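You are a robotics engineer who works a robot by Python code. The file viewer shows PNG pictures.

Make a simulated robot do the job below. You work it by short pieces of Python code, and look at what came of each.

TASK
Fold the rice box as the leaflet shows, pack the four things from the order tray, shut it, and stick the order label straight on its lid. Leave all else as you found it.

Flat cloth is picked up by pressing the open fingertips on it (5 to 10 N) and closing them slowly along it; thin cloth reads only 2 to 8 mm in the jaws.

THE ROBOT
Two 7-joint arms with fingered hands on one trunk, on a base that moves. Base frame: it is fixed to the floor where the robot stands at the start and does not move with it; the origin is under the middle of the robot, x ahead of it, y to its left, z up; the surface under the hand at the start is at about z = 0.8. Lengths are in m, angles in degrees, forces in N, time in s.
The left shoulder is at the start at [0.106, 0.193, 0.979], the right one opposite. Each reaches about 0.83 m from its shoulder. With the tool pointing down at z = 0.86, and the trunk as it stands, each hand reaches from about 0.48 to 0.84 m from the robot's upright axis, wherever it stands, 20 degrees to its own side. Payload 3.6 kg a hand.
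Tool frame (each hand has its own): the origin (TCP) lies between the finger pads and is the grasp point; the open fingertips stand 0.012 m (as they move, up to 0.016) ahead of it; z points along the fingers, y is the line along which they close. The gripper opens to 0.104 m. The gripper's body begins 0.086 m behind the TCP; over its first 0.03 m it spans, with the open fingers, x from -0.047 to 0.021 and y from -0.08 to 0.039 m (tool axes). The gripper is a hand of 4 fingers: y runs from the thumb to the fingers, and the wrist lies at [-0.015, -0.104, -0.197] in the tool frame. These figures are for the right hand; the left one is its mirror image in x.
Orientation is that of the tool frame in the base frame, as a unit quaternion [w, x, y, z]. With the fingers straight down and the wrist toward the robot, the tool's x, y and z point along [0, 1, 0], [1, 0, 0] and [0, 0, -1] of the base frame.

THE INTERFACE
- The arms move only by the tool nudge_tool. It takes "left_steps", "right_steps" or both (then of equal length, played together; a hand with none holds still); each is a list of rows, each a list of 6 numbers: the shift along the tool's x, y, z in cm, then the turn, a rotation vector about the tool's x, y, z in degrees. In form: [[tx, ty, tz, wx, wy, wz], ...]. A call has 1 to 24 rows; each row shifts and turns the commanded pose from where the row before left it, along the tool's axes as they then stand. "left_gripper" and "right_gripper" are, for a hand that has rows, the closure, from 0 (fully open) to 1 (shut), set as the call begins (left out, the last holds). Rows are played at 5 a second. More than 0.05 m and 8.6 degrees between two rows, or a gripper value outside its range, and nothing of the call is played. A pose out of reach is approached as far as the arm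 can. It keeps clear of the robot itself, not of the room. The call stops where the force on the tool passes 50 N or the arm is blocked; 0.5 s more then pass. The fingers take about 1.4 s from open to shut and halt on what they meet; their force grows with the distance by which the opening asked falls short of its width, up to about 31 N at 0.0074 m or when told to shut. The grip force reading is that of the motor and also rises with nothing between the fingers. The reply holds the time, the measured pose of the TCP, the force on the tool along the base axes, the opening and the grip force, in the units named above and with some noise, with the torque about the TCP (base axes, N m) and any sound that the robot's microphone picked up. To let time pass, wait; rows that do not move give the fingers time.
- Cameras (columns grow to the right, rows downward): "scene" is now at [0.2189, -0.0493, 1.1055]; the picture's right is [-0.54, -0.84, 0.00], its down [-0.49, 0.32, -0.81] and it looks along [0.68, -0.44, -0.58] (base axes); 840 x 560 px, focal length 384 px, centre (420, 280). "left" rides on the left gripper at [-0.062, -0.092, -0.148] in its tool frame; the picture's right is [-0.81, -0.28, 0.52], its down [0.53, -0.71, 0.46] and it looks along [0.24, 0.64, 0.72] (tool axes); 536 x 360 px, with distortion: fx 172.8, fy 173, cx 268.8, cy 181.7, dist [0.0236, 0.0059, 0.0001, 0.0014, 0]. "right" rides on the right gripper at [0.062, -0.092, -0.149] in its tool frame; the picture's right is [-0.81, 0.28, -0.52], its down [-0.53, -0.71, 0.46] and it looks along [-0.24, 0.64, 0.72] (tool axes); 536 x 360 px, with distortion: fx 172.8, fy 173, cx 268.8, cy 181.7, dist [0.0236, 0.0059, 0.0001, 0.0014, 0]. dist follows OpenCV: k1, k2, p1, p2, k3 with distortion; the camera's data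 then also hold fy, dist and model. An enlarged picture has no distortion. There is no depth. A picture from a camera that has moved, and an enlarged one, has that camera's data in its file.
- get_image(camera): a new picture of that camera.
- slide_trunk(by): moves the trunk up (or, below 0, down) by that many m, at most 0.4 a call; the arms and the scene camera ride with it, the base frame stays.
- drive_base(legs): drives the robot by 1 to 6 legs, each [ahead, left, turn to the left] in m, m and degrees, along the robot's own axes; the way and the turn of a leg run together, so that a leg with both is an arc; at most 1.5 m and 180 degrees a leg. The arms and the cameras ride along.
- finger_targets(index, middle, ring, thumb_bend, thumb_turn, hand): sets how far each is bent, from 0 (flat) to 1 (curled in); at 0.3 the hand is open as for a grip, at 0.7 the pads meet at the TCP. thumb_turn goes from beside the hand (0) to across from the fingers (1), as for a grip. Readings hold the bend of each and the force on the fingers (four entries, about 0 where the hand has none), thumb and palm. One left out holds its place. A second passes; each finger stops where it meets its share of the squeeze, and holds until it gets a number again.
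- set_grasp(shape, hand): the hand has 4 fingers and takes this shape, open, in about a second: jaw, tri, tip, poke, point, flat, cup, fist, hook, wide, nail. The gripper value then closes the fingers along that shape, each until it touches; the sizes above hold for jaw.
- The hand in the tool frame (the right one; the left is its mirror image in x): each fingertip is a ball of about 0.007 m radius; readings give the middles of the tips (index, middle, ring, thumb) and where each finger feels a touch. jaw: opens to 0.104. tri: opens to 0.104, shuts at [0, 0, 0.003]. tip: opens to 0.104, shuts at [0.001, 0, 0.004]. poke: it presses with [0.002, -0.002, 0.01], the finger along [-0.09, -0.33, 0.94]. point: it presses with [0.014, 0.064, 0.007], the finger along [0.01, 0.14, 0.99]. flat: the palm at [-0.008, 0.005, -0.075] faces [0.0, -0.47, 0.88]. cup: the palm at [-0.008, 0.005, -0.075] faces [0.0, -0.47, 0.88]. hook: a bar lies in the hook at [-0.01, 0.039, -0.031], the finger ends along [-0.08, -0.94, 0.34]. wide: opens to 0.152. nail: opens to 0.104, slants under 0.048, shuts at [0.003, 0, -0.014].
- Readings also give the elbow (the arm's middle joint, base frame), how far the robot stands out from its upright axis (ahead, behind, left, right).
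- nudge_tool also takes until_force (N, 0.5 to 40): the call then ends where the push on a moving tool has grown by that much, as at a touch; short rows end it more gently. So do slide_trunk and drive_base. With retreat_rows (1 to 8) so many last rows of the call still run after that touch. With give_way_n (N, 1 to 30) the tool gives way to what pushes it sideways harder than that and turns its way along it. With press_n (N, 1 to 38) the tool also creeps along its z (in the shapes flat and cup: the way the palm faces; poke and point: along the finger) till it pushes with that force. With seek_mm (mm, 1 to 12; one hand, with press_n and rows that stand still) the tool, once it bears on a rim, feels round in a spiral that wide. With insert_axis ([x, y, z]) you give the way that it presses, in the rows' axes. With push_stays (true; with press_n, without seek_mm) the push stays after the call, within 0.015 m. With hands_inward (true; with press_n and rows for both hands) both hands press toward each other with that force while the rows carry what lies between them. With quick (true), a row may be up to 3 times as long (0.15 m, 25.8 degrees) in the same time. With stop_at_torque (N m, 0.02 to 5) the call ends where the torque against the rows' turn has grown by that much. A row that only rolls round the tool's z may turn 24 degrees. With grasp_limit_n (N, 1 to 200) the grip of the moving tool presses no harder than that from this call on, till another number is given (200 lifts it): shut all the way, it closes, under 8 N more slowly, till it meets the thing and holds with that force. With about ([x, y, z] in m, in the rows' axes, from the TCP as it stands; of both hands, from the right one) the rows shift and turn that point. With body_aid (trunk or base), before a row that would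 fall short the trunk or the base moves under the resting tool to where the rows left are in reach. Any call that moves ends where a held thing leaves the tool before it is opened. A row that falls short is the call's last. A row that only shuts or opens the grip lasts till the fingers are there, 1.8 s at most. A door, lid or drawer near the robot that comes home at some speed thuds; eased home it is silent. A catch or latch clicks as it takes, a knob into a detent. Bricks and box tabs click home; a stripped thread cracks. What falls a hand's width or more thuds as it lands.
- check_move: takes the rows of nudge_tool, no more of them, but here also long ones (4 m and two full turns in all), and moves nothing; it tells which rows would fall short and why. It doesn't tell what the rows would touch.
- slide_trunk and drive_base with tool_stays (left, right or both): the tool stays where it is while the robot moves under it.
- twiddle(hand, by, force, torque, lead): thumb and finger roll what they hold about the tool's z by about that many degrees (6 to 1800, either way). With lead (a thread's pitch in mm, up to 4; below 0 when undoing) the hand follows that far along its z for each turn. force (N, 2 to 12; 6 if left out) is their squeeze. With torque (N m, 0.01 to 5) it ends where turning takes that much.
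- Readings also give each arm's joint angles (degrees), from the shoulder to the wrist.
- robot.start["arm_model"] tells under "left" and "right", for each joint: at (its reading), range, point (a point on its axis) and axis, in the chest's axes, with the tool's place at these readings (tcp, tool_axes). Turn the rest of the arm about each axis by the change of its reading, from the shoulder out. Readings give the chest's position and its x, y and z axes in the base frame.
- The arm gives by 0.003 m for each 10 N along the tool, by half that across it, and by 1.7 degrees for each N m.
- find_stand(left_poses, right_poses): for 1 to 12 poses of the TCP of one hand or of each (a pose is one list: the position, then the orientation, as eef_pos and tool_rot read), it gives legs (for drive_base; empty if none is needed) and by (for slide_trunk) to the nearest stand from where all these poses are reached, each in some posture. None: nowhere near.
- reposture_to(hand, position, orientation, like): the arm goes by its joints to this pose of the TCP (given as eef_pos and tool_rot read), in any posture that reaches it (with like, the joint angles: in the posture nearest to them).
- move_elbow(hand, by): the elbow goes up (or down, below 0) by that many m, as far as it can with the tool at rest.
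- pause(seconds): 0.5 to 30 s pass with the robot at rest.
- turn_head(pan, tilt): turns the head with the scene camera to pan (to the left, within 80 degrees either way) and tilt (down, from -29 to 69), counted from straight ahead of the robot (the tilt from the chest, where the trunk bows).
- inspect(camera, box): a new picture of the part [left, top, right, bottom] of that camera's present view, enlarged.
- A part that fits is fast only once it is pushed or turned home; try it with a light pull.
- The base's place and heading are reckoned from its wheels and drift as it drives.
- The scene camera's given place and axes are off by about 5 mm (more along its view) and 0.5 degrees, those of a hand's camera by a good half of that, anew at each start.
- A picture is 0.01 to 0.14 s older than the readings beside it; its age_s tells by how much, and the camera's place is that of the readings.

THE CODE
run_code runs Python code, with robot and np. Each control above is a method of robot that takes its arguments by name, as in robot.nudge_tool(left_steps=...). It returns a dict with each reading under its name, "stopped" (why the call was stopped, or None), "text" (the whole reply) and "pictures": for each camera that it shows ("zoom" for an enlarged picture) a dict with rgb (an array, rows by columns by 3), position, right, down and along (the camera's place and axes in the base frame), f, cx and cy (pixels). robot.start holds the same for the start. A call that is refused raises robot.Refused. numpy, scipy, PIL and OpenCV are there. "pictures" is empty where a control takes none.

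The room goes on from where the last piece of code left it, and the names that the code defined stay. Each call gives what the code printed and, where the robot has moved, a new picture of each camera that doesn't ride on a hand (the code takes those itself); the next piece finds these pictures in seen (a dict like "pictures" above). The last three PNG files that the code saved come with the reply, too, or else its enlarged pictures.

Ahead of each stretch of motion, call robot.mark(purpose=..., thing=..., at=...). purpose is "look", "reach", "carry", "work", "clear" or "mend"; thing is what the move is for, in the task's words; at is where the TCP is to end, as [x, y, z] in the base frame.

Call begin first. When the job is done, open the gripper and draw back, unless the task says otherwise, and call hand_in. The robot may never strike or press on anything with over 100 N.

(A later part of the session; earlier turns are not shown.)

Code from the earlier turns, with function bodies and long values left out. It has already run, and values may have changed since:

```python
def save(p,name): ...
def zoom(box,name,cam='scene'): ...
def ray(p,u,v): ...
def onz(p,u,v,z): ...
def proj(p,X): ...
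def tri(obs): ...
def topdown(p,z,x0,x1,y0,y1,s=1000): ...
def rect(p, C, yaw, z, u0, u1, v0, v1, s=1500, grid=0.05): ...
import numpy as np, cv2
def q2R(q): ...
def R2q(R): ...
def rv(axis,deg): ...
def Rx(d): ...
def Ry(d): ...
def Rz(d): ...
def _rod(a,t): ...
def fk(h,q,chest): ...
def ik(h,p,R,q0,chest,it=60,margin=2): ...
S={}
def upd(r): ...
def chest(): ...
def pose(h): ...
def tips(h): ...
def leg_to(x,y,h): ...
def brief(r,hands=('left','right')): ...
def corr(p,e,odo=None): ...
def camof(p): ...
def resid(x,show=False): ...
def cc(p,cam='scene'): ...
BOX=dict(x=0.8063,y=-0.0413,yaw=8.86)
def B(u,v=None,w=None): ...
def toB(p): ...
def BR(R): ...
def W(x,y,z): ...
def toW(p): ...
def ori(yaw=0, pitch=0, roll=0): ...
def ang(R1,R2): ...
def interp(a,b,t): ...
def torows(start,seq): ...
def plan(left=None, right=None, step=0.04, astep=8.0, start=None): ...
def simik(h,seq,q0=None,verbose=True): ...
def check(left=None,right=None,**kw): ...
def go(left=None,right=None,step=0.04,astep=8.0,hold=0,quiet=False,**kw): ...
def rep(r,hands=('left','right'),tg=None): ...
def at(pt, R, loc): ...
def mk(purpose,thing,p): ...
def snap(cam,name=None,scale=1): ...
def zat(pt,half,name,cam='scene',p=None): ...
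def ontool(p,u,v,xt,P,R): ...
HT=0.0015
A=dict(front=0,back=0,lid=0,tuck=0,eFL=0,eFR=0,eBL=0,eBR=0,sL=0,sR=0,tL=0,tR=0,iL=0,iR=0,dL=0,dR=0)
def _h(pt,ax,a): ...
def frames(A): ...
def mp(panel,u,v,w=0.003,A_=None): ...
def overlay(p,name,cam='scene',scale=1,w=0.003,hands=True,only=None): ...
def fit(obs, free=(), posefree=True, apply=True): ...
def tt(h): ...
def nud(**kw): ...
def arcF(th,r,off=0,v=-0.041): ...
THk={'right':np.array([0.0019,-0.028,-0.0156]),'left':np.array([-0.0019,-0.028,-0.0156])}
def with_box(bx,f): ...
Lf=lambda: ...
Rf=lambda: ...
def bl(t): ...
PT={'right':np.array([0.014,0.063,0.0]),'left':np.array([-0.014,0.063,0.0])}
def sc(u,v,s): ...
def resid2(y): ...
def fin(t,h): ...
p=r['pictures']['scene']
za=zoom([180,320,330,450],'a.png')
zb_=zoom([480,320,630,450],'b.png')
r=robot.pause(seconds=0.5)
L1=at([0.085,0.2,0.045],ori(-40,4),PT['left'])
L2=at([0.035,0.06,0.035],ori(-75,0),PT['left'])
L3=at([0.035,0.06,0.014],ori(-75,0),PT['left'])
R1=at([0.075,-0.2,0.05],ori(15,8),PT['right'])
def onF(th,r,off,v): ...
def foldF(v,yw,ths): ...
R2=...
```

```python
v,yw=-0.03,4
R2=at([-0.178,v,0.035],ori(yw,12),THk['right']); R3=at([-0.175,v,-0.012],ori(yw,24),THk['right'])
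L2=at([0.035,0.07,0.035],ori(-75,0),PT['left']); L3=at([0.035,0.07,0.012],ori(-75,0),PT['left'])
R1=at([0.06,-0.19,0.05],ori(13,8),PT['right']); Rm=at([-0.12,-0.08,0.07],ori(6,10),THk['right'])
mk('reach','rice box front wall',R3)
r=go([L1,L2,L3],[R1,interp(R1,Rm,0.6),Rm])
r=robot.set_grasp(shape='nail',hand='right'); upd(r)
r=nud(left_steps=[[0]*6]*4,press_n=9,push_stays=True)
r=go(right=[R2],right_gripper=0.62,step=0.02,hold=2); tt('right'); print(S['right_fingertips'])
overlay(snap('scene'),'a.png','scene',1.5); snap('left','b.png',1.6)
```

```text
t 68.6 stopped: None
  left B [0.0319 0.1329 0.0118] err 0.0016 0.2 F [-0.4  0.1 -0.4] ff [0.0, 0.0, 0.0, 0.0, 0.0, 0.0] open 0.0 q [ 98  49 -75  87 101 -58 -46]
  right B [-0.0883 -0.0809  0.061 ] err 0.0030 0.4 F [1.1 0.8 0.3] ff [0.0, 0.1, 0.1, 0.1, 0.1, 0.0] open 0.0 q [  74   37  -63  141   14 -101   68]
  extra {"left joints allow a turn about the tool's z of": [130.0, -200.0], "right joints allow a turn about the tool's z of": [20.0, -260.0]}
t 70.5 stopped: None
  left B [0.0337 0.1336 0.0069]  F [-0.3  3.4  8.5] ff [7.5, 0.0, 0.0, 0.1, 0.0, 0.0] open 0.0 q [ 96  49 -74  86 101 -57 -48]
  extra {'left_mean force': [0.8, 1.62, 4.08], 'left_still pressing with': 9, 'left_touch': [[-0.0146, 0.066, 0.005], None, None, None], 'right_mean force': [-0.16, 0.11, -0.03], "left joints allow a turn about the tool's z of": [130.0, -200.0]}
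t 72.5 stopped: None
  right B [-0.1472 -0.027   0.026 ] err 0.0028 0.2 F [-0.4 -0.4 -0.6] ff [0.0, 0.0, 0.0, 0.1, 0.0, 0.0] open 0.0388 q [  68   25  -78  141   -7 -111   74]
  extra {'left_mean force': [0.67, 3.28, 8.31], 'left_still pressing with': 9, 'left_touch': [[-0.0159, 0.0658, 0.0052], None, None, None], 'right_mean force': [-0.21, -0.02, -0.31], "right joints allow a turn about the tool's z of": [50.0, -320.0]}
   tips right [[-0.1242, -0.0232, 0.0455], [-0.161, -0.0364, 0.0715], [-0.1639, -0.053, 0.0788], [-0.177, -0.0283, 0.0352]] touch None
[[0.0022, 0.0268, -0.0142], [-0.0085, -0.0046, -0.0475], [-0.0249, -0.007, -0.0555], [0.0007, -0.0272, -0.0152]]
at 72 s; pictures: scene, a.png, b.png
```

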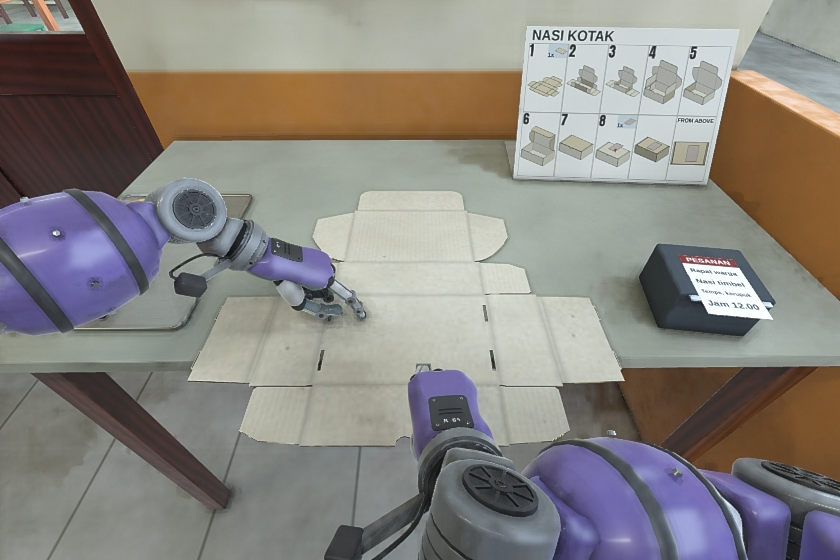

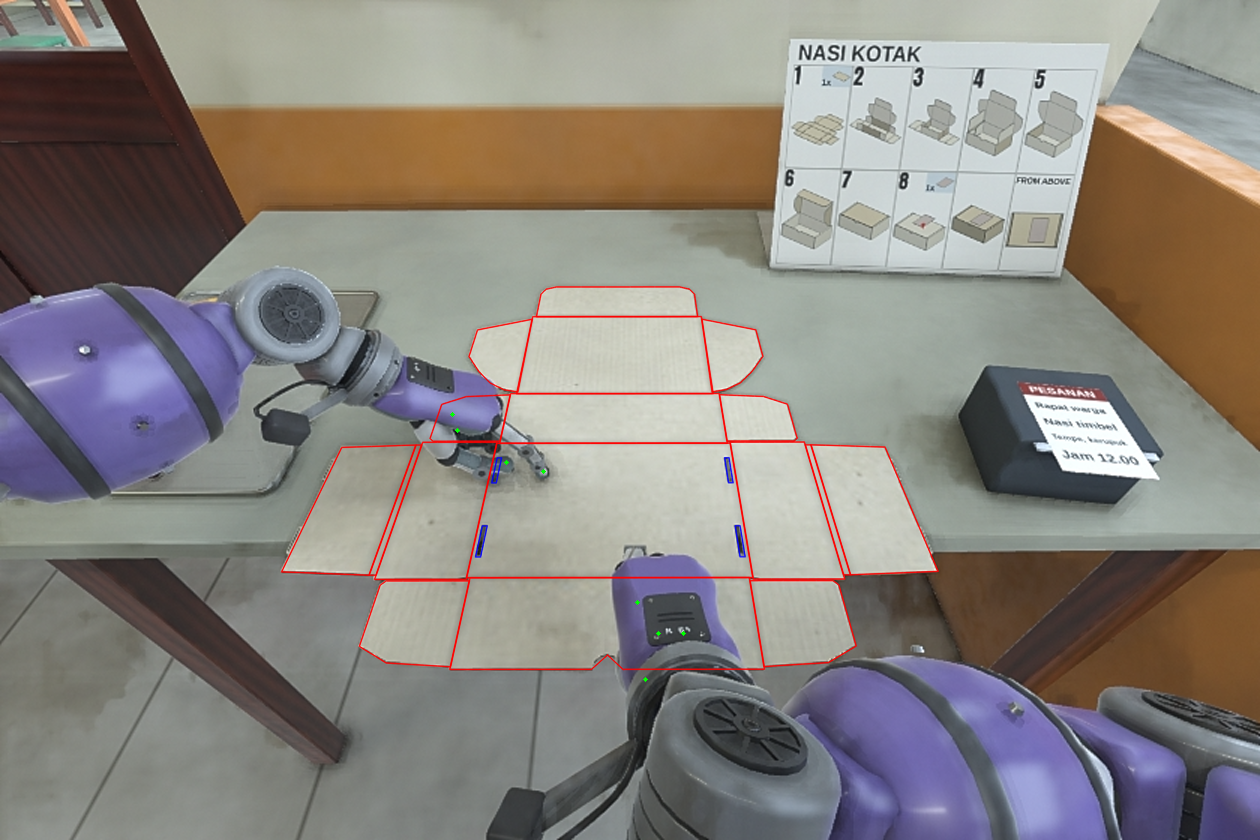

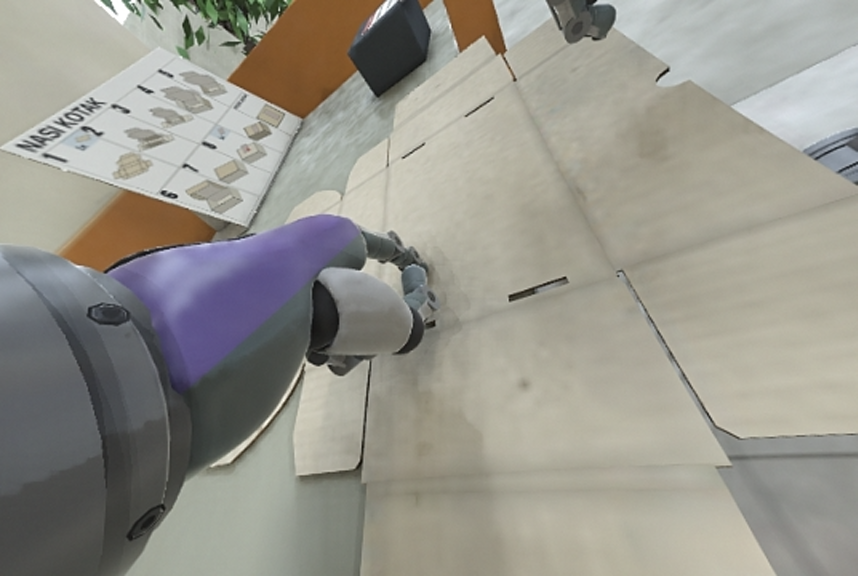

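```python
R3=at([-0.174,v,-0.012],ori(yw,26),THk['right']); R4=at([-0.146,v,-0.011],ori(yw,26),THk['right'])
wp=foldF(v,yw,[5,15,30,45,60])
mk('work','rice box front wall',wp[-1])
r=go(right=[R3,R4]+wp,step=0.02,hold=2); tt('right'); print(S['right_fingertips'])
A['front']=60
overlay(snap('scene'),'a.png','scene',1.5); overlay(snap('left'),'b.png','left',1.6)
```

```text
t 75.3 stopped: None
  right B [-0.0906 -0.0319  0.0396] err 0.0036 0.2 F [-6.4 -3.7 -2. ] ff [0.0, 0.1, 0.0, 0.0, 7.6, 0.1] open 0.0411 q [  76   26  -70  133   11 -106   72]
  extra {'left_mean force': [3.96, 0.92, 11.48], 'left_still pressing with': 9, 'left_touch': [[-0.0146, 0.0691, 0.0033], None, None, None], 'right_mean force': [-6.61, -1.07, -2.79], 'right_touch': [None, None, None, [0.002, -0.0243, -0.0196]], "right joints allow a turn about the tool's z of": [10.0, -260.0]}
   tips right [[-0.066, -0.0279, 0.057], [-0.1005, -0.041, 0.0862], [-0.1026, -0.0576, 0.0939], [-0.1202, -0.031, 0.0506]] touch [None, None, None, [0.002, -0.0243, -0.0196]]
[[0.0022, 0.0268, -0.0142], [-0.0085, -0.0046, -0.0475], [-0.0249, -0.007, -0.0555], [0.003, -0.0278, -0.0146]]
at 75 s; pictures: scene, a.png, b.png
```

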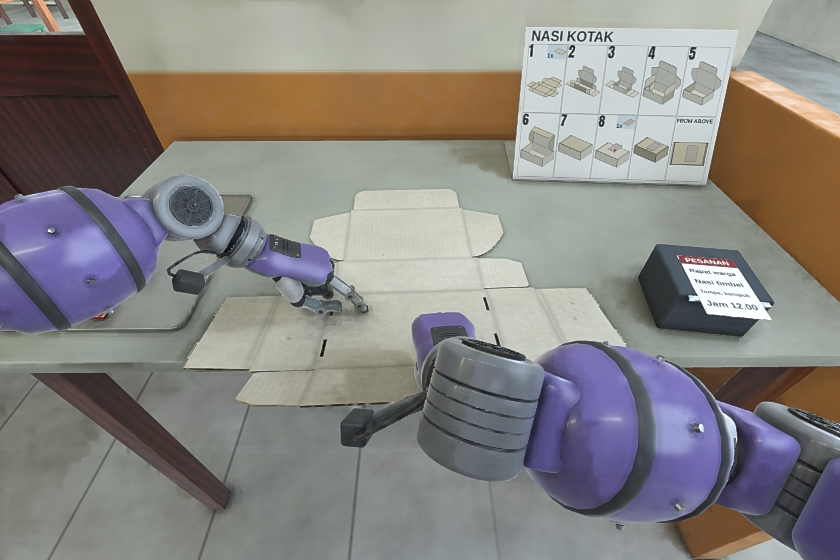

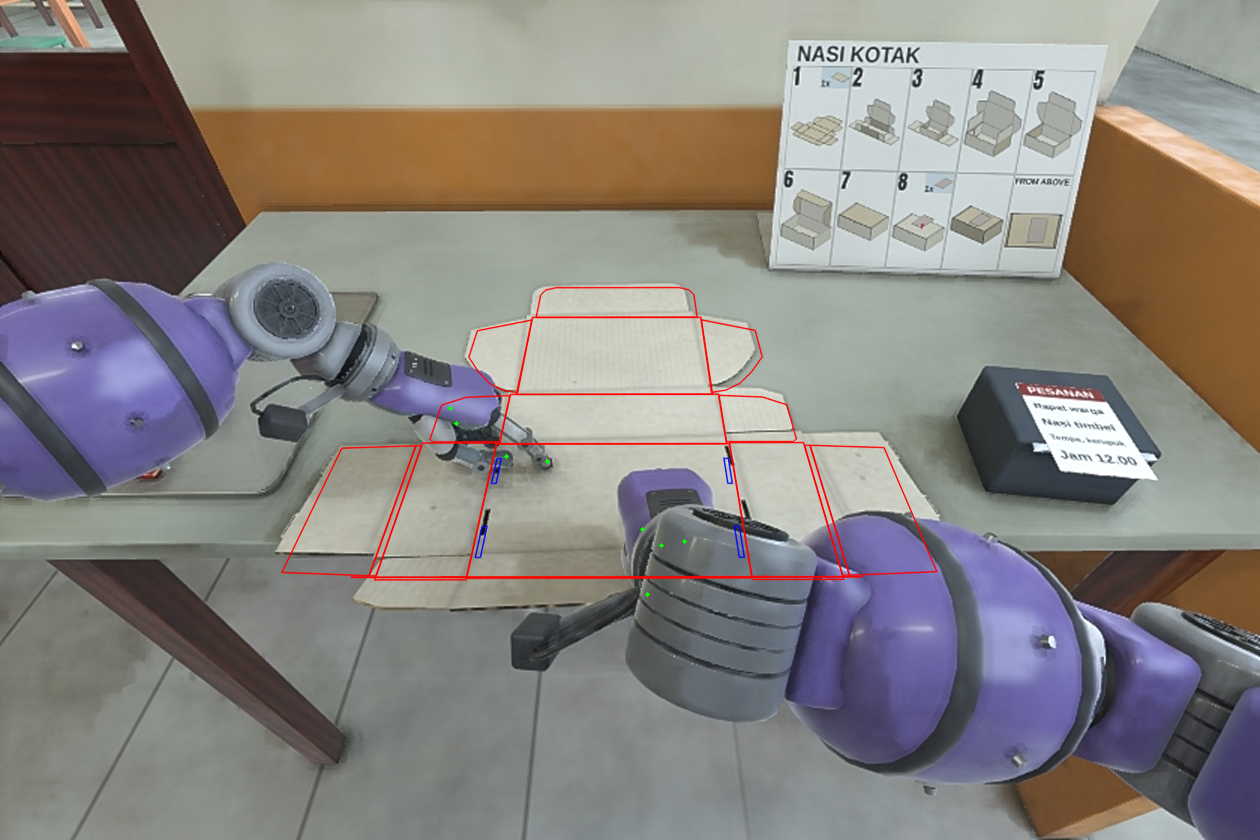

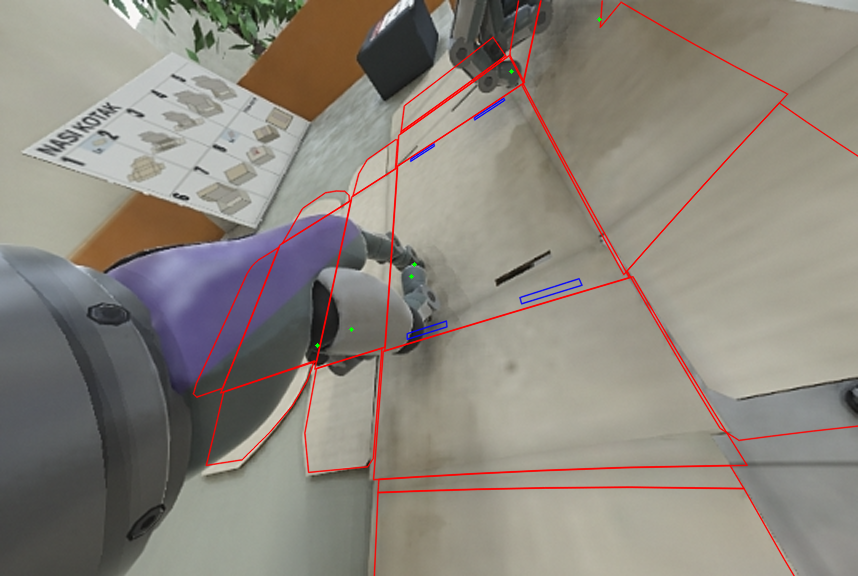

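```python
A['tilt']=0; A['rollb']=0
_frames0=frames
def frames(A):
    T=_frames0(A); G=_h([.079,0,HT],[0,1,0],A.get('tilt',0))@_h([0,0.123*np.sign(-A.get('rollb',0)+1e-9),HT],[1,0,0],A.get('rollb',0))
    return {k:G@t for k,t in T.items()}
ps=snap('scene'); pl_=snap('left'); pr_=snap('right','b.png',1.6)
za=zoom([170,300,350,420],'a.png')
A['tilt']=8;A['back']=8;A['front']=30
fit([(ps,'scene',('iL',-.073,.2837),(184,368)),(ps,'scene',('base',-.042,.1166),(323.5,347.5)),(ps,'scene',('base',.042,-.1166),(486,303)),(ps,'scene',('iR',.073,-.2837),(586,288.5)),(ps,'scene',('eFL',-.139,.1946),(236,398)),(ps,'scene',('front',-.1566,.12),(299,406)),(ps,'scene',('dL',.2252,.1811),(310,235)),(ps,'scene',('dR',.2252,-.1811),(504,232)),
(pl_,'left',('base',-.042,.1166),sc(523,268,1.6)),(pl_,'left',('base',-.042,-.1166),sc(464,97,1.6)),(pl_,'left',('eFL',-.086,.1946),sc(737,398,1.6)),(pl_,'left',('eBL',.139,.1946),sc(307,474,1.6))],free=('tilt','back','front'))
```

```text
fit [  0.6109   0.0458 -22.5506] {'tilt': np.float64(10.4), 'back': np.float64(11.3), 'front': np.float64(16.3)} res mm [1.5 1.2 0.5 1.  1.6 0.2 2.2 1.3 0.5 2.1 1.1 1.8]
at 75 s; pictures: b.png, a.png
```

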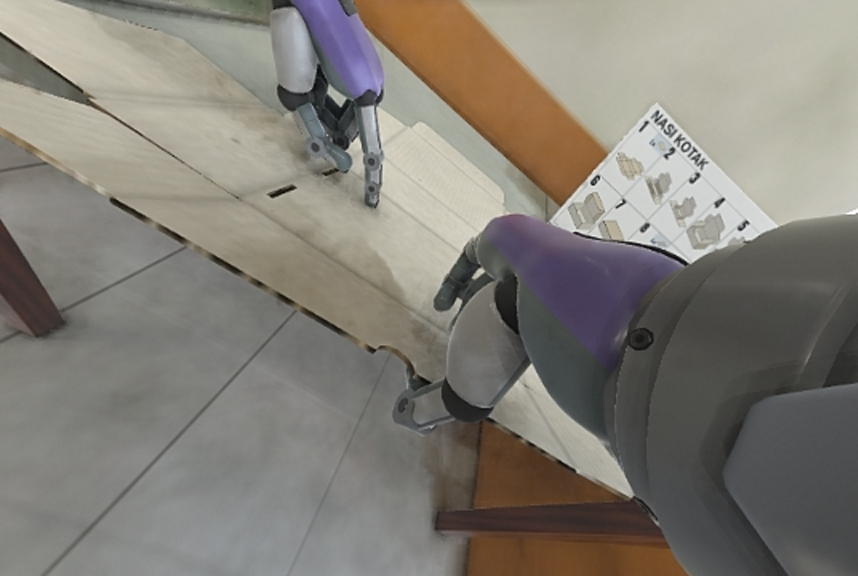

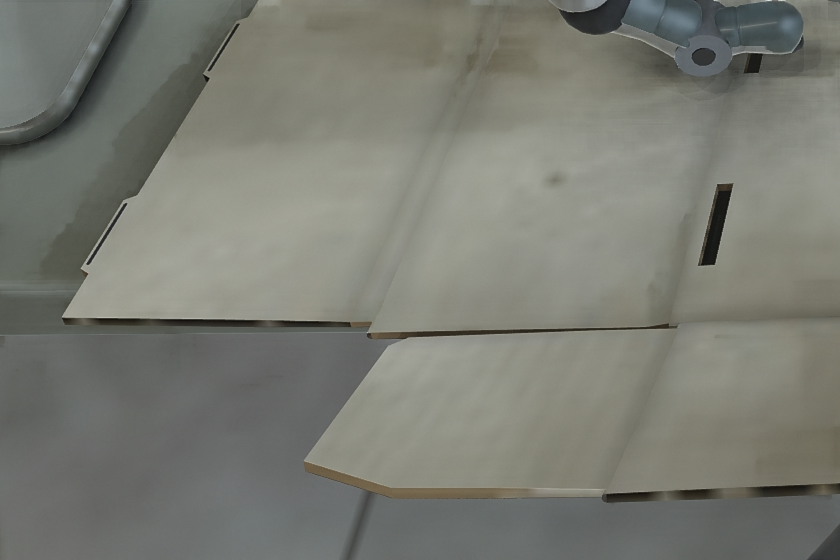

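```python
pr,Rr=pose('right'); print(toB(tips('right'))[3],toB(tips('left'))[0])
mk('work','rice box back wall',at([0.10,0.07,0.01],ori(-80,0),PT['left']))
r=go(right=[(pr+B(-0.009,0,-0.002)-B(0,0,0),Rr)],step=0.005)
pl,Rl=pose('left')
r=go(left=[(pl+[0,0,0.028],Rl),at([0.103,0.07,0.045],ori(-80,0),PT['left'])],step=0.02); rep(r,['right'])
ps=snap('scene'); pl_=snap('left','b.png',1.6); pr_=snap('right','c.png',1.6)
```

```text
[-0.1303 -0.0218  0.0506] [0.0366 0.0677 0.016 ]
t 76.2 stopped: None
  right B [-0.1086 -0.0233  0.0391] err 0.0021 0.4 F [-1.5  0.8 -2.4] ff [0.1, 0.1, 0.0, 0.1, 3.7, 0.0] open 0.0409 q [  76   26  -71  135   10 -107   72]
  extra {'left_still pressing with': 9, 'left_touch': [[-0.0205, 0.0687, 0.0039], None, None, None], 'right_touch': [None, None, None, [0.0053, -0.023, -0.02]], "right joints allow a turn about the tool's z of": [10.0, -270.0]}
t 77.8 stopped: None
  left B [0.1025 0.1348 0.039 ] err 0.0069 1.6 F [-0.2  0.1  0.2] ff [0.0, 0.1, 0.0, 0.1, 0.0, 0.0] open 0.0 q [104  34 -71  59 104 -71 -60]
  extra {'right_touch': [None, None, None, [0.0066, -0.0252, -0.0218]], "left joints allow a turn about the tool's z of": [30.0, -190.0]}
t 77.8 stopped: None
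  right B [-0.1074 -0.0235  0.0399]  F [ 0.3  1.  -0.3] ff [0.1, 0.0, 0.0, 0.0, 0.6, 0.0] open 0.0409 q [  76   26  -70  134   10 -107   72]
  extra {'right_touch': [None, None, None, [0.0066, -0.0252, -0.0218]], "left joints allow a turn about the tool's z of": [30.0, -190.0]}
at 78 s; pictures: scene, b.png, c.png
```

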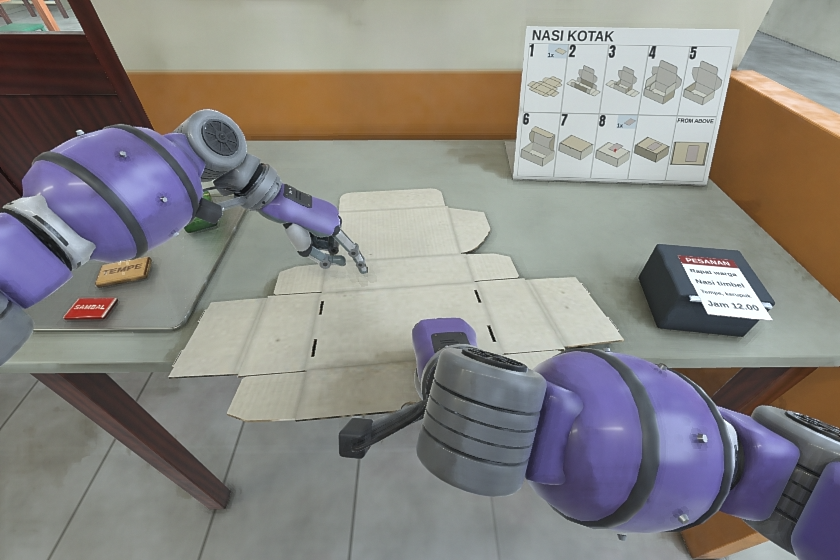

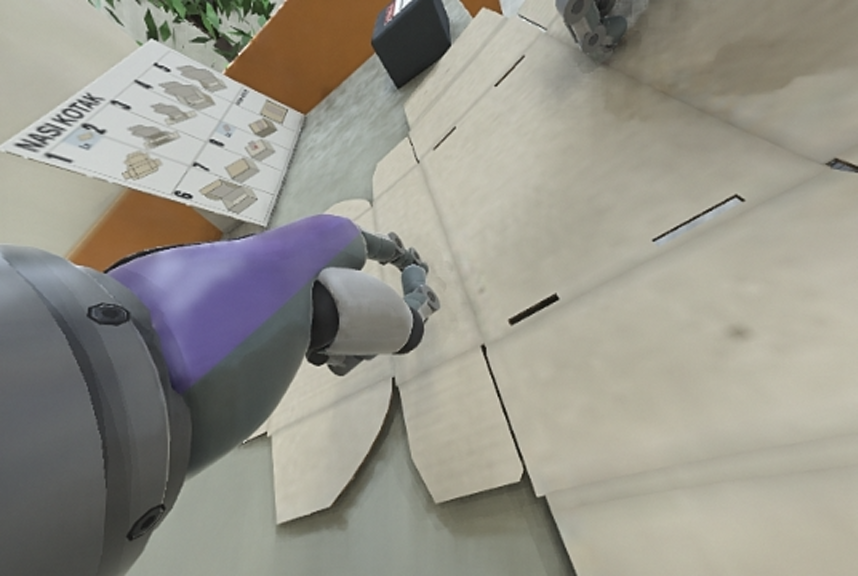

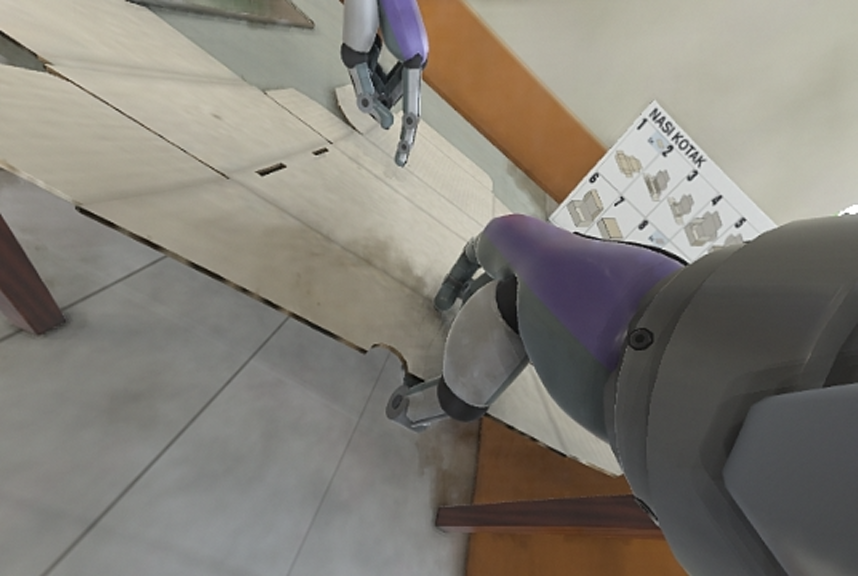

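```python
A['dz']=0
def frames(A):
    T=_frames0(A); G=_h([.079,0,HT],[0,1,0],A.get('tilt',0))@_h([0,0,HT],[1,0,0],A.get('rollb',0)); G[2,3]+=A.get('dz',0)/1000
    return {k:G@t for k,t in T.items()}
A.update(tilt=7,back=2,front=3,dz=25)
fit([(ps,'scene',('iL',-.073,.2837),(169,376)),(ps,'scene',('iL',.073,.2837),(211,302.5)),(ps,'scene',('base',-.042,.1166),(314,347.5)),(ps,'scene',('base',.042,.1166),(321,307.5)),(ps,'scene',('base',.042,-.1166),(478,296)),(ps,'scene',('base',-.042,-.1166),(491.5,333.5)),(ps,'scene',('iR',.073,-.2837),(576,277.5)),(ps,'scene',('iR',-.073,-.2837),(623,341)),(ps,'scene',('eFL',-.139,.1946),(227,413)),(ps,'scene',('front',-.1566,.12),(294,420)),(ps,'scene',('dR',.2804,-.1811),(485,212)),(ps,'scene',('dR',.2252,-.1811),(491,228)),
(pl_,'left',('base',-.042,.1166),sc(698,218,1.6)),(pl_,'left',('base',.042,.1166),sc(534,309,1.6)),(pl_,'left',('base',-.042,-.1166),sc(509,71,1.6)),(pl_,'left',('dL',.2804,.181),sc(277,524,1.6)),(pl_,'left',('eBL',.139,.1946),sc(436,502,1.6)),
(pr_,'right',('front',-.1566,.12),sc(78,206,1.6)),(pr_,'right',('base',-.042,.1166),sc(271,169,1.6))],free=('tilt','back','front','dz','rollb'))
print(toB(tips('right')),toB(tips('left'))[0]); print(mp('front',-.1566,-.02),mp('dR',.25,-.18),mp('tuck',.385,0))
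overlay(ps,'a.png','scene',1.5)
```

```text
fit [  0.6144   0.0567 -19.3593] {'tilt': np.float64(10.3), 'back': np.float64(8.0), 'front': np.float64(5.8), 'dz': np.float64(10.9), 'rollb': np.float64(0.1)} res mm [0.3 1.8 0.7 1.1 1.5 1.3 1.8 1.5 0.9 1.1 1.3 0.7 2.5 1.1 5.4 0.6 0.3 2.4 2.7]
[[-0.0833 -0.0274  0.0573]
 [-0.1189 -0.037   0.0865]
 [-0.1228 -0.0533  0.0942]
 [-0.1368 -0.0222  0.0514]] [0.1029 0.0533 0.0376]
[-0.1506 -0.02    0.0634] [ 0.2499 -0.18    0.0068] [ 0.3848 -0.0001  0.0017]
at 78 s; pictures: a.png
```

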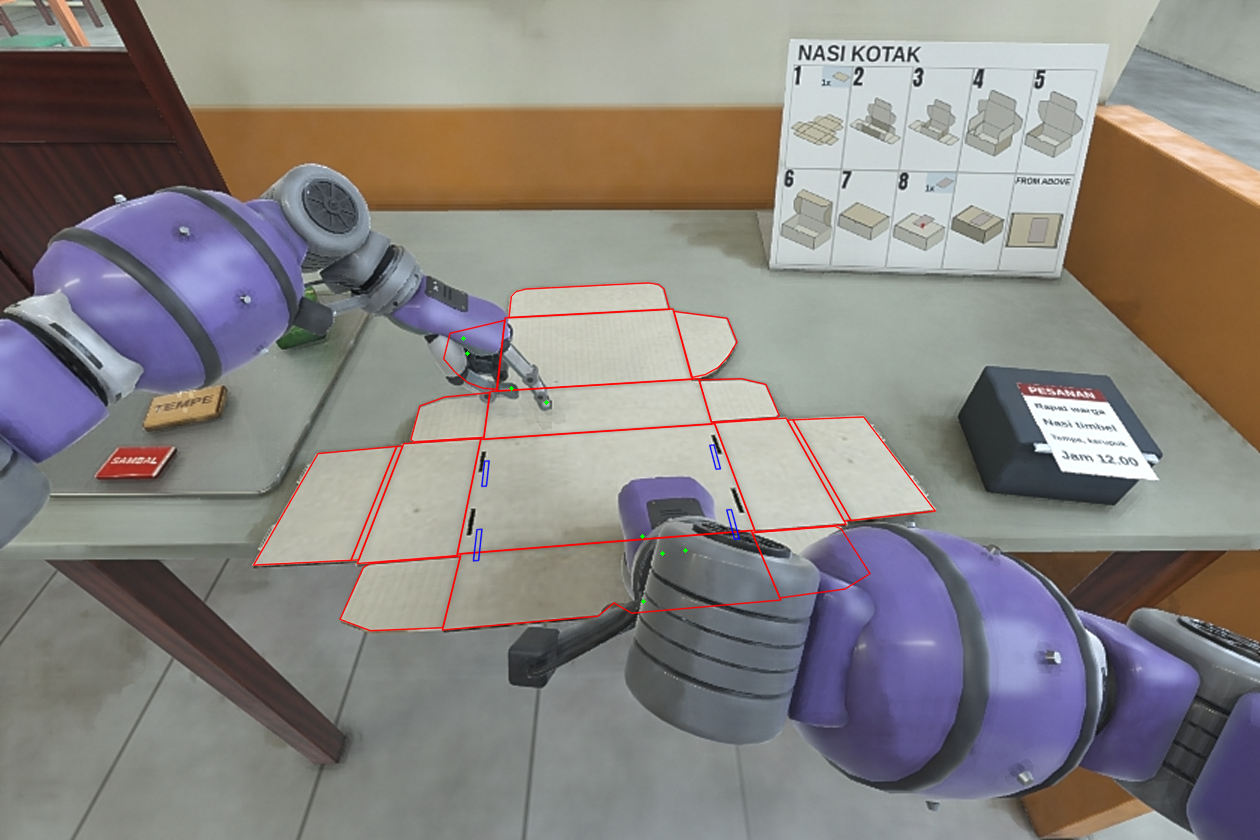

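```python
Lp=at([0.101,0.055,0.011],ori(-83,0),PT['left'])
r=go(left=[Lp],step=0.012)
r=nud(left_steps=[[0]*6]*3,press_n=7,push_stays=True); rep(r,['right'])
def onT(al,r,v=-0.022,off=0.0):
    t=np.radians(al); return np.array([0.079-r*np.cos(t),v,HT+r*np.sin(t)])
tb=toB(tips('right'))[3]; r0_=np.hypot(0.079-tb[0],tb[2]); a0=np.degrees(np.arctan2(tb[2],0.079-tb[0])); print(r0_,a0)
wp=[at(onT(al,0.2215),ori(0,np.interp(al,[14,42],[7,0])),THk['right']) for al in (18,24,30,36,42)]
mk('work','rice box back wall',wp[-1])
r=go(right=wp,hold=1); rep(r,['left']); tt('right')
ps=snap('scene'); pl_=snap('left','b.png',1.6); pr_=snap('right','c.png',1.6)
```

```text
t 78.9 stopped: None
  left B [0.1074 0.1182 0.0118] err 0.0014 0.5 F [0.7 0.2 3. ] ff [2.7, 0.0, 0.0, 0.0, 0.1, 0.0] open 0.0 q [101  35 -73  60 105 -66 -62]
  extra {'left_touch': [[-0.0153, 0.0646, 0.0052], None, None, None], 'right_touch': [None, None, None, [0.0047, -0.0251, -0.0218]], "left joints allow a turn about the tool's z of": [30.0, -190.0]}
t 80.0 stopped: None
  left B [0.107  0.1169 0.0106]  F [-0.4  1.   4.8] ff [4.1, 0.0, 0.0, 0.0, 0.1, 0.0] open 0.096 q [101  35 -73  60 105 -66 -62]
  extra {'left_mean force': [0.01, 0.93, 3.63], 'left_still pressing with': 7, 'left_touch': [[-0.0155, 0.066, 0.005], None, None, None], 'right_mean force': [0.01, -0.03, -1.36], 'right_touch': [None, None, None, [0.0034, -0.0256, -0.021]], "left joints allow a turn about the tool's z of": [30.0, -190.0]}
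t 80.0 stopped: None
  right B [-0.1085 -0.0287  0.0397]  F [ 0.  -0.1 -1.3] ff [0.0, 0.0, 0.0, 0.0, 1.1, 0.0] open 0.0401 q [  76   26  -70  135   10 -107   72]
  extra {'left_mean force': [0.01, 0.93, 3.63], 'left_still pressing with': 7, 'left_touch': [[-0.0155, 0.066, 0.005], None, None, None], 'right_mean force': [0.01, -0.03, -1.36], 'right_touch': [None, None, None, [0.0034, -0.0256, -0.021]], "left joints allow a turn about the tool's z of": [30.0, -190.0]}
0.22259245260500737 13.177272016631573
t 81.6 stopped: None
  right B [-0.0587 -0.0236  0.1374] err 0.0035 0.5 F [-0.6 -0.7 -1.2] ff [0.0, 0.0, 0.1, 0.1, 1.7, 0.0] open 0.0401 q [  94   21  -60  124   38 -111   68]
  extra {'left_still pressing with': 7, 'left_touch': [[-0.0166, 0.0662, 0.005], None, None, None], 'right_touch': [None, None, None, [0.0042, -0.0233, -0.0197]], "right joints allow a turn about the tool's z of": [100.0, -230.0]}
t 81.6 stopped: None
  left B [0.1075 0.1181 0.0101]  F [-0.2  1.6  5.8] ff [6.4, 0.0, 0.0, 0.1, 0.1, 0.0] open 0.0 q [101  35 -73  59 106 -66 -63]
  extra {'left_still pressing with': 7, 'left_touch': [[-0.0166, 0.0662, 0.005], None, None, None], 'right_touch': [None, None, None, [0.0042, -0.0233, -0.0197]], "right joints allow a turn about the tool's z of": [100.0, -230.0]}
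   tips right [[-0.0319, -0.0213, 0.1515], [-0.0631, -0.0323, 0.1849], [-0.0653, -0.0487, 0.1929], [-0.0865, -0.0195, 0.1521]] touch [None, None, None, [0.0042, -0.0233, -0.0197]]
at 82 s; pictures: scene, b.png, c.png
```

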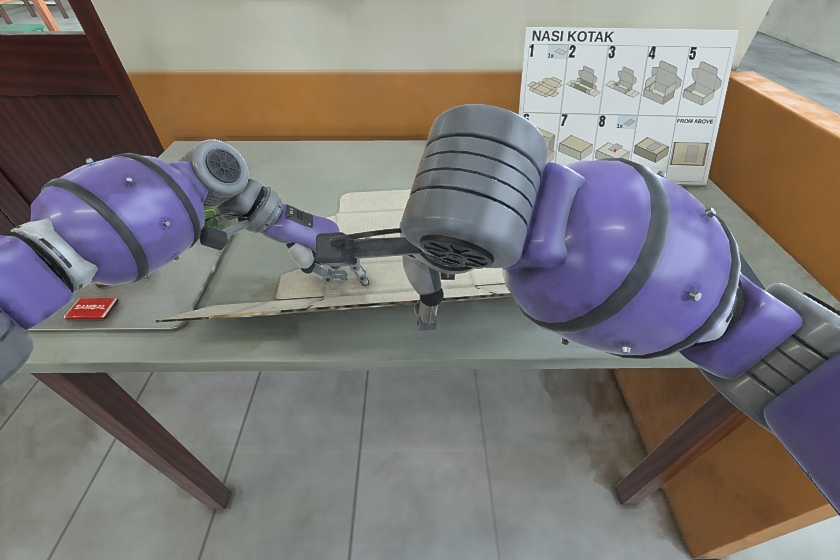

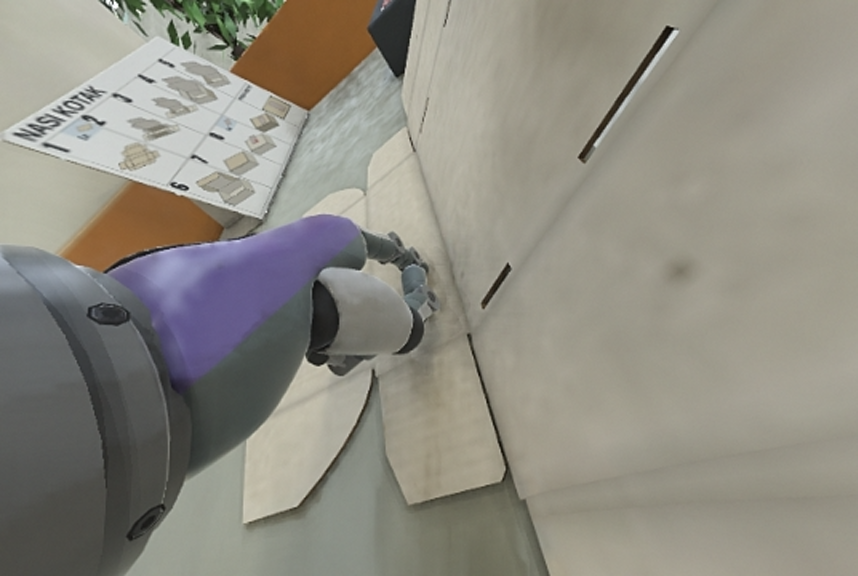

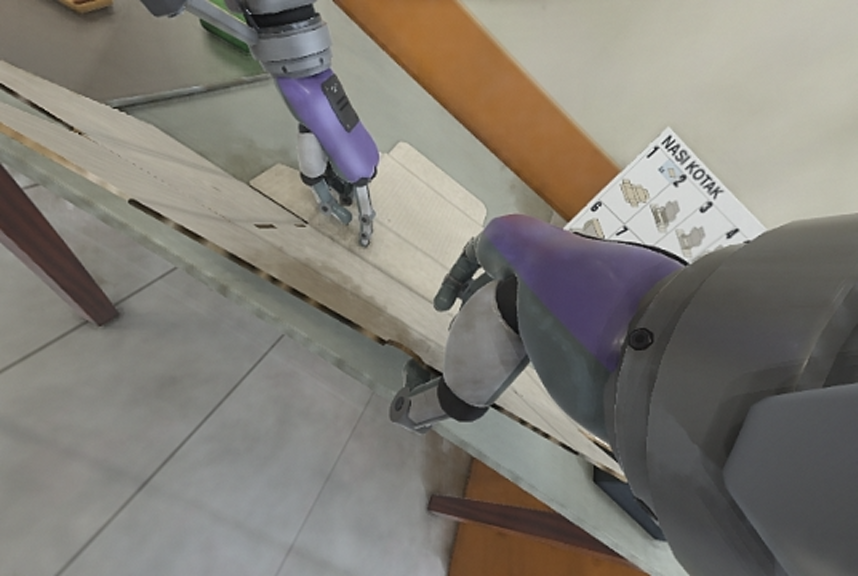

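```python
als=(36,29,22,14,6,-2)
wr=[at(onT(al,0.2215),ori(2,np.interp(al,[-2,14,42],[24,12,0])),THk['right']) for al in als]
pl,Rl=pose('left')
wl=[(pl,Rl),(pl+[0,0,0.004],Rl)]+[at([u,0.06,w],ori(-88,0),PT['left']) for u,w in((0.09,0.04),(0.06,0.055),(0.01,0.055),(-0.02,0.035))]
mk('reach','rice box front wall',wr[-1])
r=go(wl,wr,step=0.035); tt('right'); tt('left')
ps=snap('scene'); pl_=snap('left','b.png',1.6); pr_=snap('right','c.png',1.6)
```

```text
t 83.7 stopped: None
  left B [-0.0117  0.121   0.0298] err 0.0067 0.8 F [-0.1  0.1  0.3] ff [0.0, 0.1, 0.0, 0.0, 0.0, 0.0] open 0.0 q [ 98  53 -74  97 101 -61 -47]
  right B [-0.1105 -0.0222 -0.0124] err 0.0034 0.4 F [-0.4  0.1  3. ] ff [2.4, 0.0, 0.0, 0.0, 0.0, 0.0] open 0.0409 q [ 75  32 -93 132 -19 -94  85]
  extra {'right_touch': [[0.0053, 0.0243, -0.0071], None, None, None], "left joints allow a turn about the tool's z of": [140.0, -190.0], "right joints allow a turn about the tool's z of": [90.0, -110.0]}
   tips right [[-0.0917, -0.0204, 0.0113], [-0.1337, -0.0315, 0.0291], [-0.1387, -0.048, 0.0354], [-0.1423, -0.0224, -0.0112]] touch [[0.0053, 0.0243, -0.0071], None, None, None]
   tips left [[-0.0231, 0.0576, 0.0292], [-0.0024, 0.128, 0.0862], [0.0132, 0.131, 0.0929], [-0.0274, 0.0897, 0.0565]] touch None
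at 84 s; pictures: scene, b.png, c.png
```

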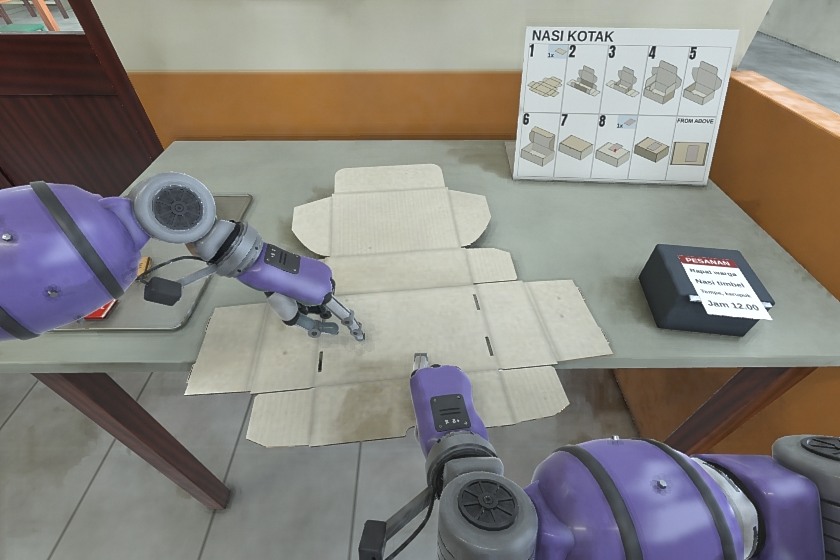

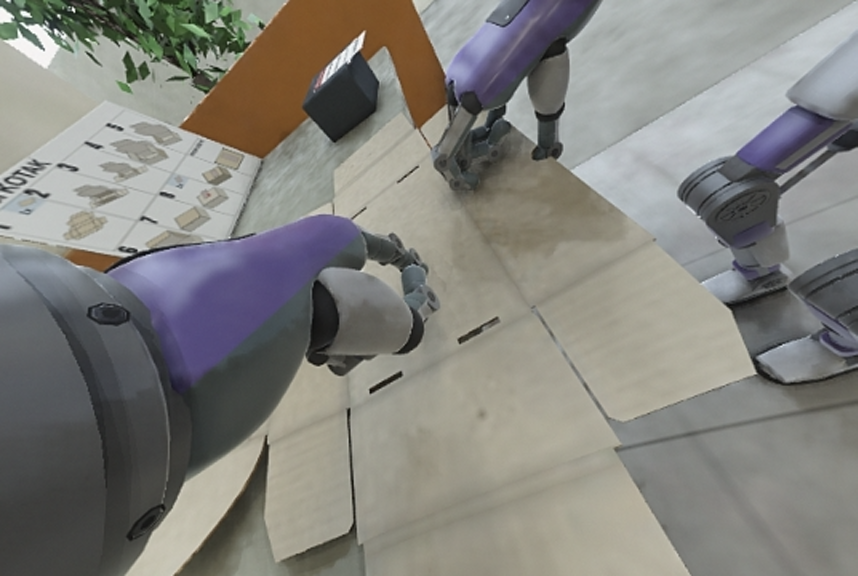

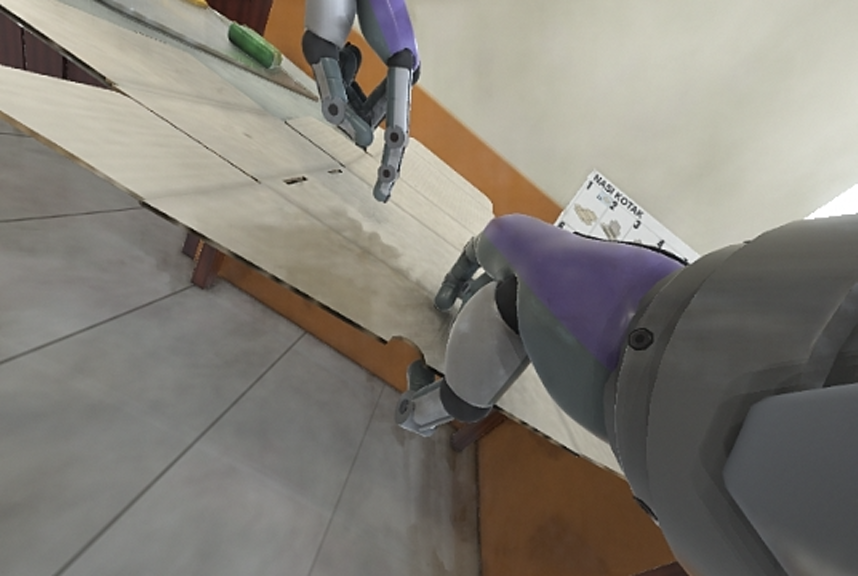

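```python
A.update(tilt=0,back=15,front=3,dz=0,rollb=0)
fit([(ps,'scene',('iL',-.073,.2837),(184,394)),(ps,'scene',('iL',.073,.2837),(215,308)),(ps,'scene',('base',-.042,.1166),(320.5,361)),(ps,'scene',('base',.042,-.1166),(476.5,302)),(ps,'scene',('base',-.042,-.1166),(489.5,346.5)),(ps,'scene',('iR',.073,-.2837),(575,279.5)),(ps,'scene',('iR',-.073,-.2837),(613,353.5)),(ps,'scene',('eFL',-.139,.1946),(246,437.5)),(ps,'scene',('front',-.1566,.12),(309,446)),(ps,'scene',('dR',.2804,-.1811),(485,196)),(ps,'scene',('dR',.2252,-.1811),(491,218)),(ps,'scene',('dL',.2804,.1811),(294,207)),(ps,'scene',('dL',.2252,.1811),(292,230)),(ps,'scene',('eBR',.139,-.1946),(510,253)),
(pl_,'left',('base',-.042,.1166),sc(478,330,1.6)),(pl_,'left',('base',.042,.1166),sc(386,382,1.6)),(pl_,'left',('eBL',.139,.1946),sc(277,560,1.6)),(pl_,'left',('eFL',-.139,.1946),sc(756,374,1.6)),
(pr_,'right',('front',-.1566,.12),sc(141,202,1.6)),(pr_,'right',('base',-.042,.1166),sc(295,180,1.6))],free=('tilt','back','front','dz','lid'))
print(toB(tips('right')),toB(tips('left'))[0]); print(mp('front',-.1566,-.02),mp('dR',.25,-.18),mp('tuck',.385,0))
TE=dict(a=with_box(dict(x=0.6043,y=0.0536,yaw=-24.7561),lambda:B(-0.0404,0.3239,0)),b=with_box(dict(x=0.6043,y=0.0536,yaw=-24.7561),lambda:B(-0.0342,-0.3214,0)))
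print('edge',toB(TE['a']),toB(TE['b']))
overlay(ps,'a.png','scene',1.5)
```

```text
fit [  0.6179   0.054  -18.8015] {'tilt': np.float64(-0.7), 'back': np.float64(8.8), 'front': np.float64(0.8), 'dz': np.float64(0.3), 'lid': np.float64(1.7)} res mm [1.9 2.7 0.5 1.2 1.8 5.3 1.6 0.1 0.5 1.3 2.  1.8 1.1 0.9 2.5 1.3 0.8 3.1 1.3 1.8]
[[-0.0961 -0.018   0.0113]
 [-0.1382 -0.0287  0.0291]
 [-0.1433 -0.0452  0.0354]
 [-0.1467 -0.0196 -0.0112]] [-0.0267  0.0593  0.0292]
[-0.1566 -0.02    0.0015] [ 0.2469 -0.18    0.0343] [0.3793 0.     0.0606]
edge [-0.0193  0.3216  0.    ] [-0.0801 -0.3208  0.    ]
at 84 s; pictures: a.png
```

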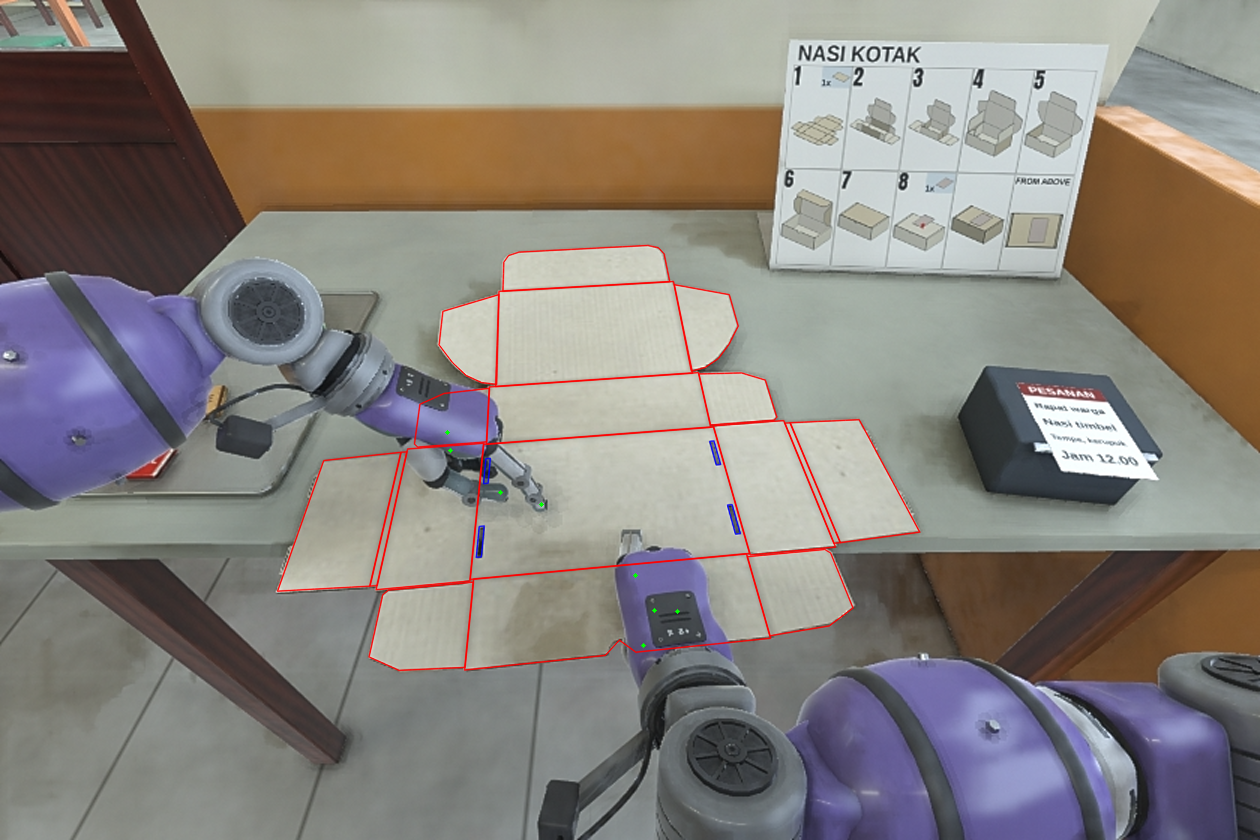

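```python
A.update(tilt=0,dz=0)
r=go(left=[at([-0.02,0.065,0.009],ori(-90,0),PT['left'])],right=[at([-0.146,-0.036,-0.0095],ori(2,25),THk['right'])],step=0.012)
r=nud(left_steps=[[0]*6]*4,press_n=14,push_stays=True)
v,yw=-0.036,2
def foldF(v,yw,ths,rr=0.068): return [at(onF(th,rr,0.0085,v),ori(yw,np.interp(th,[0,30,90,120],[24,12,-2,-8])),THk['right']) for th in ths]
wp=foldF(v,yw,[4,12,22,34,46,58,70])
mk('work','rice box front wall',wp[-1])
r=go(right=wp,hold=2); rep(r,['left']); tt('right')
A['front']=70
ps=snap('scene'); overlay(ps,'a.png','scene',1.5); pl_=snap('left'); overlay(pl_,'b.png','left',1.6)
```

```text
t 84.5 stopped: None
  left B [-0.0039  0.1285  0.0103] err 0.0025 0.4 F [0.7 0.4 0.6] ff [0.3, 0.0, 0.1, 0.0, 0.0, 0.0] open 0.0 q [ 95  52 -74  93 102 -61 -52]
  right B [-0.1129 -0.0379 -0.0109] err 0.0018 0.3 F [-0.1  0.9  0.7] ff [0.0, 0.1, 0.1, 0.0, 0.1, 0.0] open 0.0403 q [ 76  36 -94 133 -20 -90  86]
  extra {"left joints allow a turn about the tool's z of": [140.0, -190.0], "right joints allow a turn about the tool's z of": [90.0, -100.0]}
t 85.7 stopped: None
  left B [-0.004   0.1285  0.0058]  F [-0.8  4.5 11.4] ff [11.1, 0.1, 0.0, 0.0, 0.0, 0.0] open 0.0959 q [ 94  52 -74  92 104 -60 -54]
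  extra {'left_mean force': [1.33, 3.78, 9.38], 'left_still pressing with': 14, 'left_touch': [[-0.0164, 0.0675, 0.0056], None, None, None], 'right_mean force': [-0.14, 0.55, -0.03], "left joints allow a turn about the tool's z of": [140.0, -190.0]}
t 88.0 stopped: None
  right B [-0.0826 -0.038   0.0482] err 0.0016 0.5 F [-3.3 -0.7 -2.7] ff [0.1, 0.0, 0.0, 0.0, 3.8, 0.0] open 0.0415 q [ 88  31 -74 129  27 -96  74]
  extra {'left_mean force': [2.83, 1.98, 12.78], 'left_still pressing with': 14, 'left_touch': [[-0.0152, 0.0679, 0.0036], None, None, None], 'right_mean force': [-2.97, -0.5, -3.03], 'right_touch': [None, None, None, [0.0028, -0.0221, -0.0177]], "right joints allow a turn about the tool's z of": [90.0, -240.0]}
t 88.0 stopped: None
  left B [-0.0032  0.126   0.0041]  F [ 2.7  1.3 13.1] ff [12.8, 0.0, 0.0, 0.1, 0.0, 0.2] open 0.0001 q [ 94  52 -73  92 104 -60 -54]
  extra {'left_mean force': [2.83, 1.98, 12.78], 'left_still pressing with': 14, 'left_touch': [[-0.0152, 0.0679, 0.0036], None, None, None], 'right_mean force': [-2.97, -0.5, -3.03], 'right_touch': [None, None, None, [0.0028, -0.0221, -0.0177]], "right joints allow a turn about the tool's z of": [90.0, -240.0]}
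   tips right [[-0.0565, -0.0352, 0.0639], [-0.0891, -0.0467, 0.0955], [-0.0911, -0.0632, 0.1034], [-0.1108, -0.0372, 0.0634]] touch [None, None, None, [0.0028, -0.0221, -0.0177]]
at 88 s; pictures: scene, a.png, b.png
```

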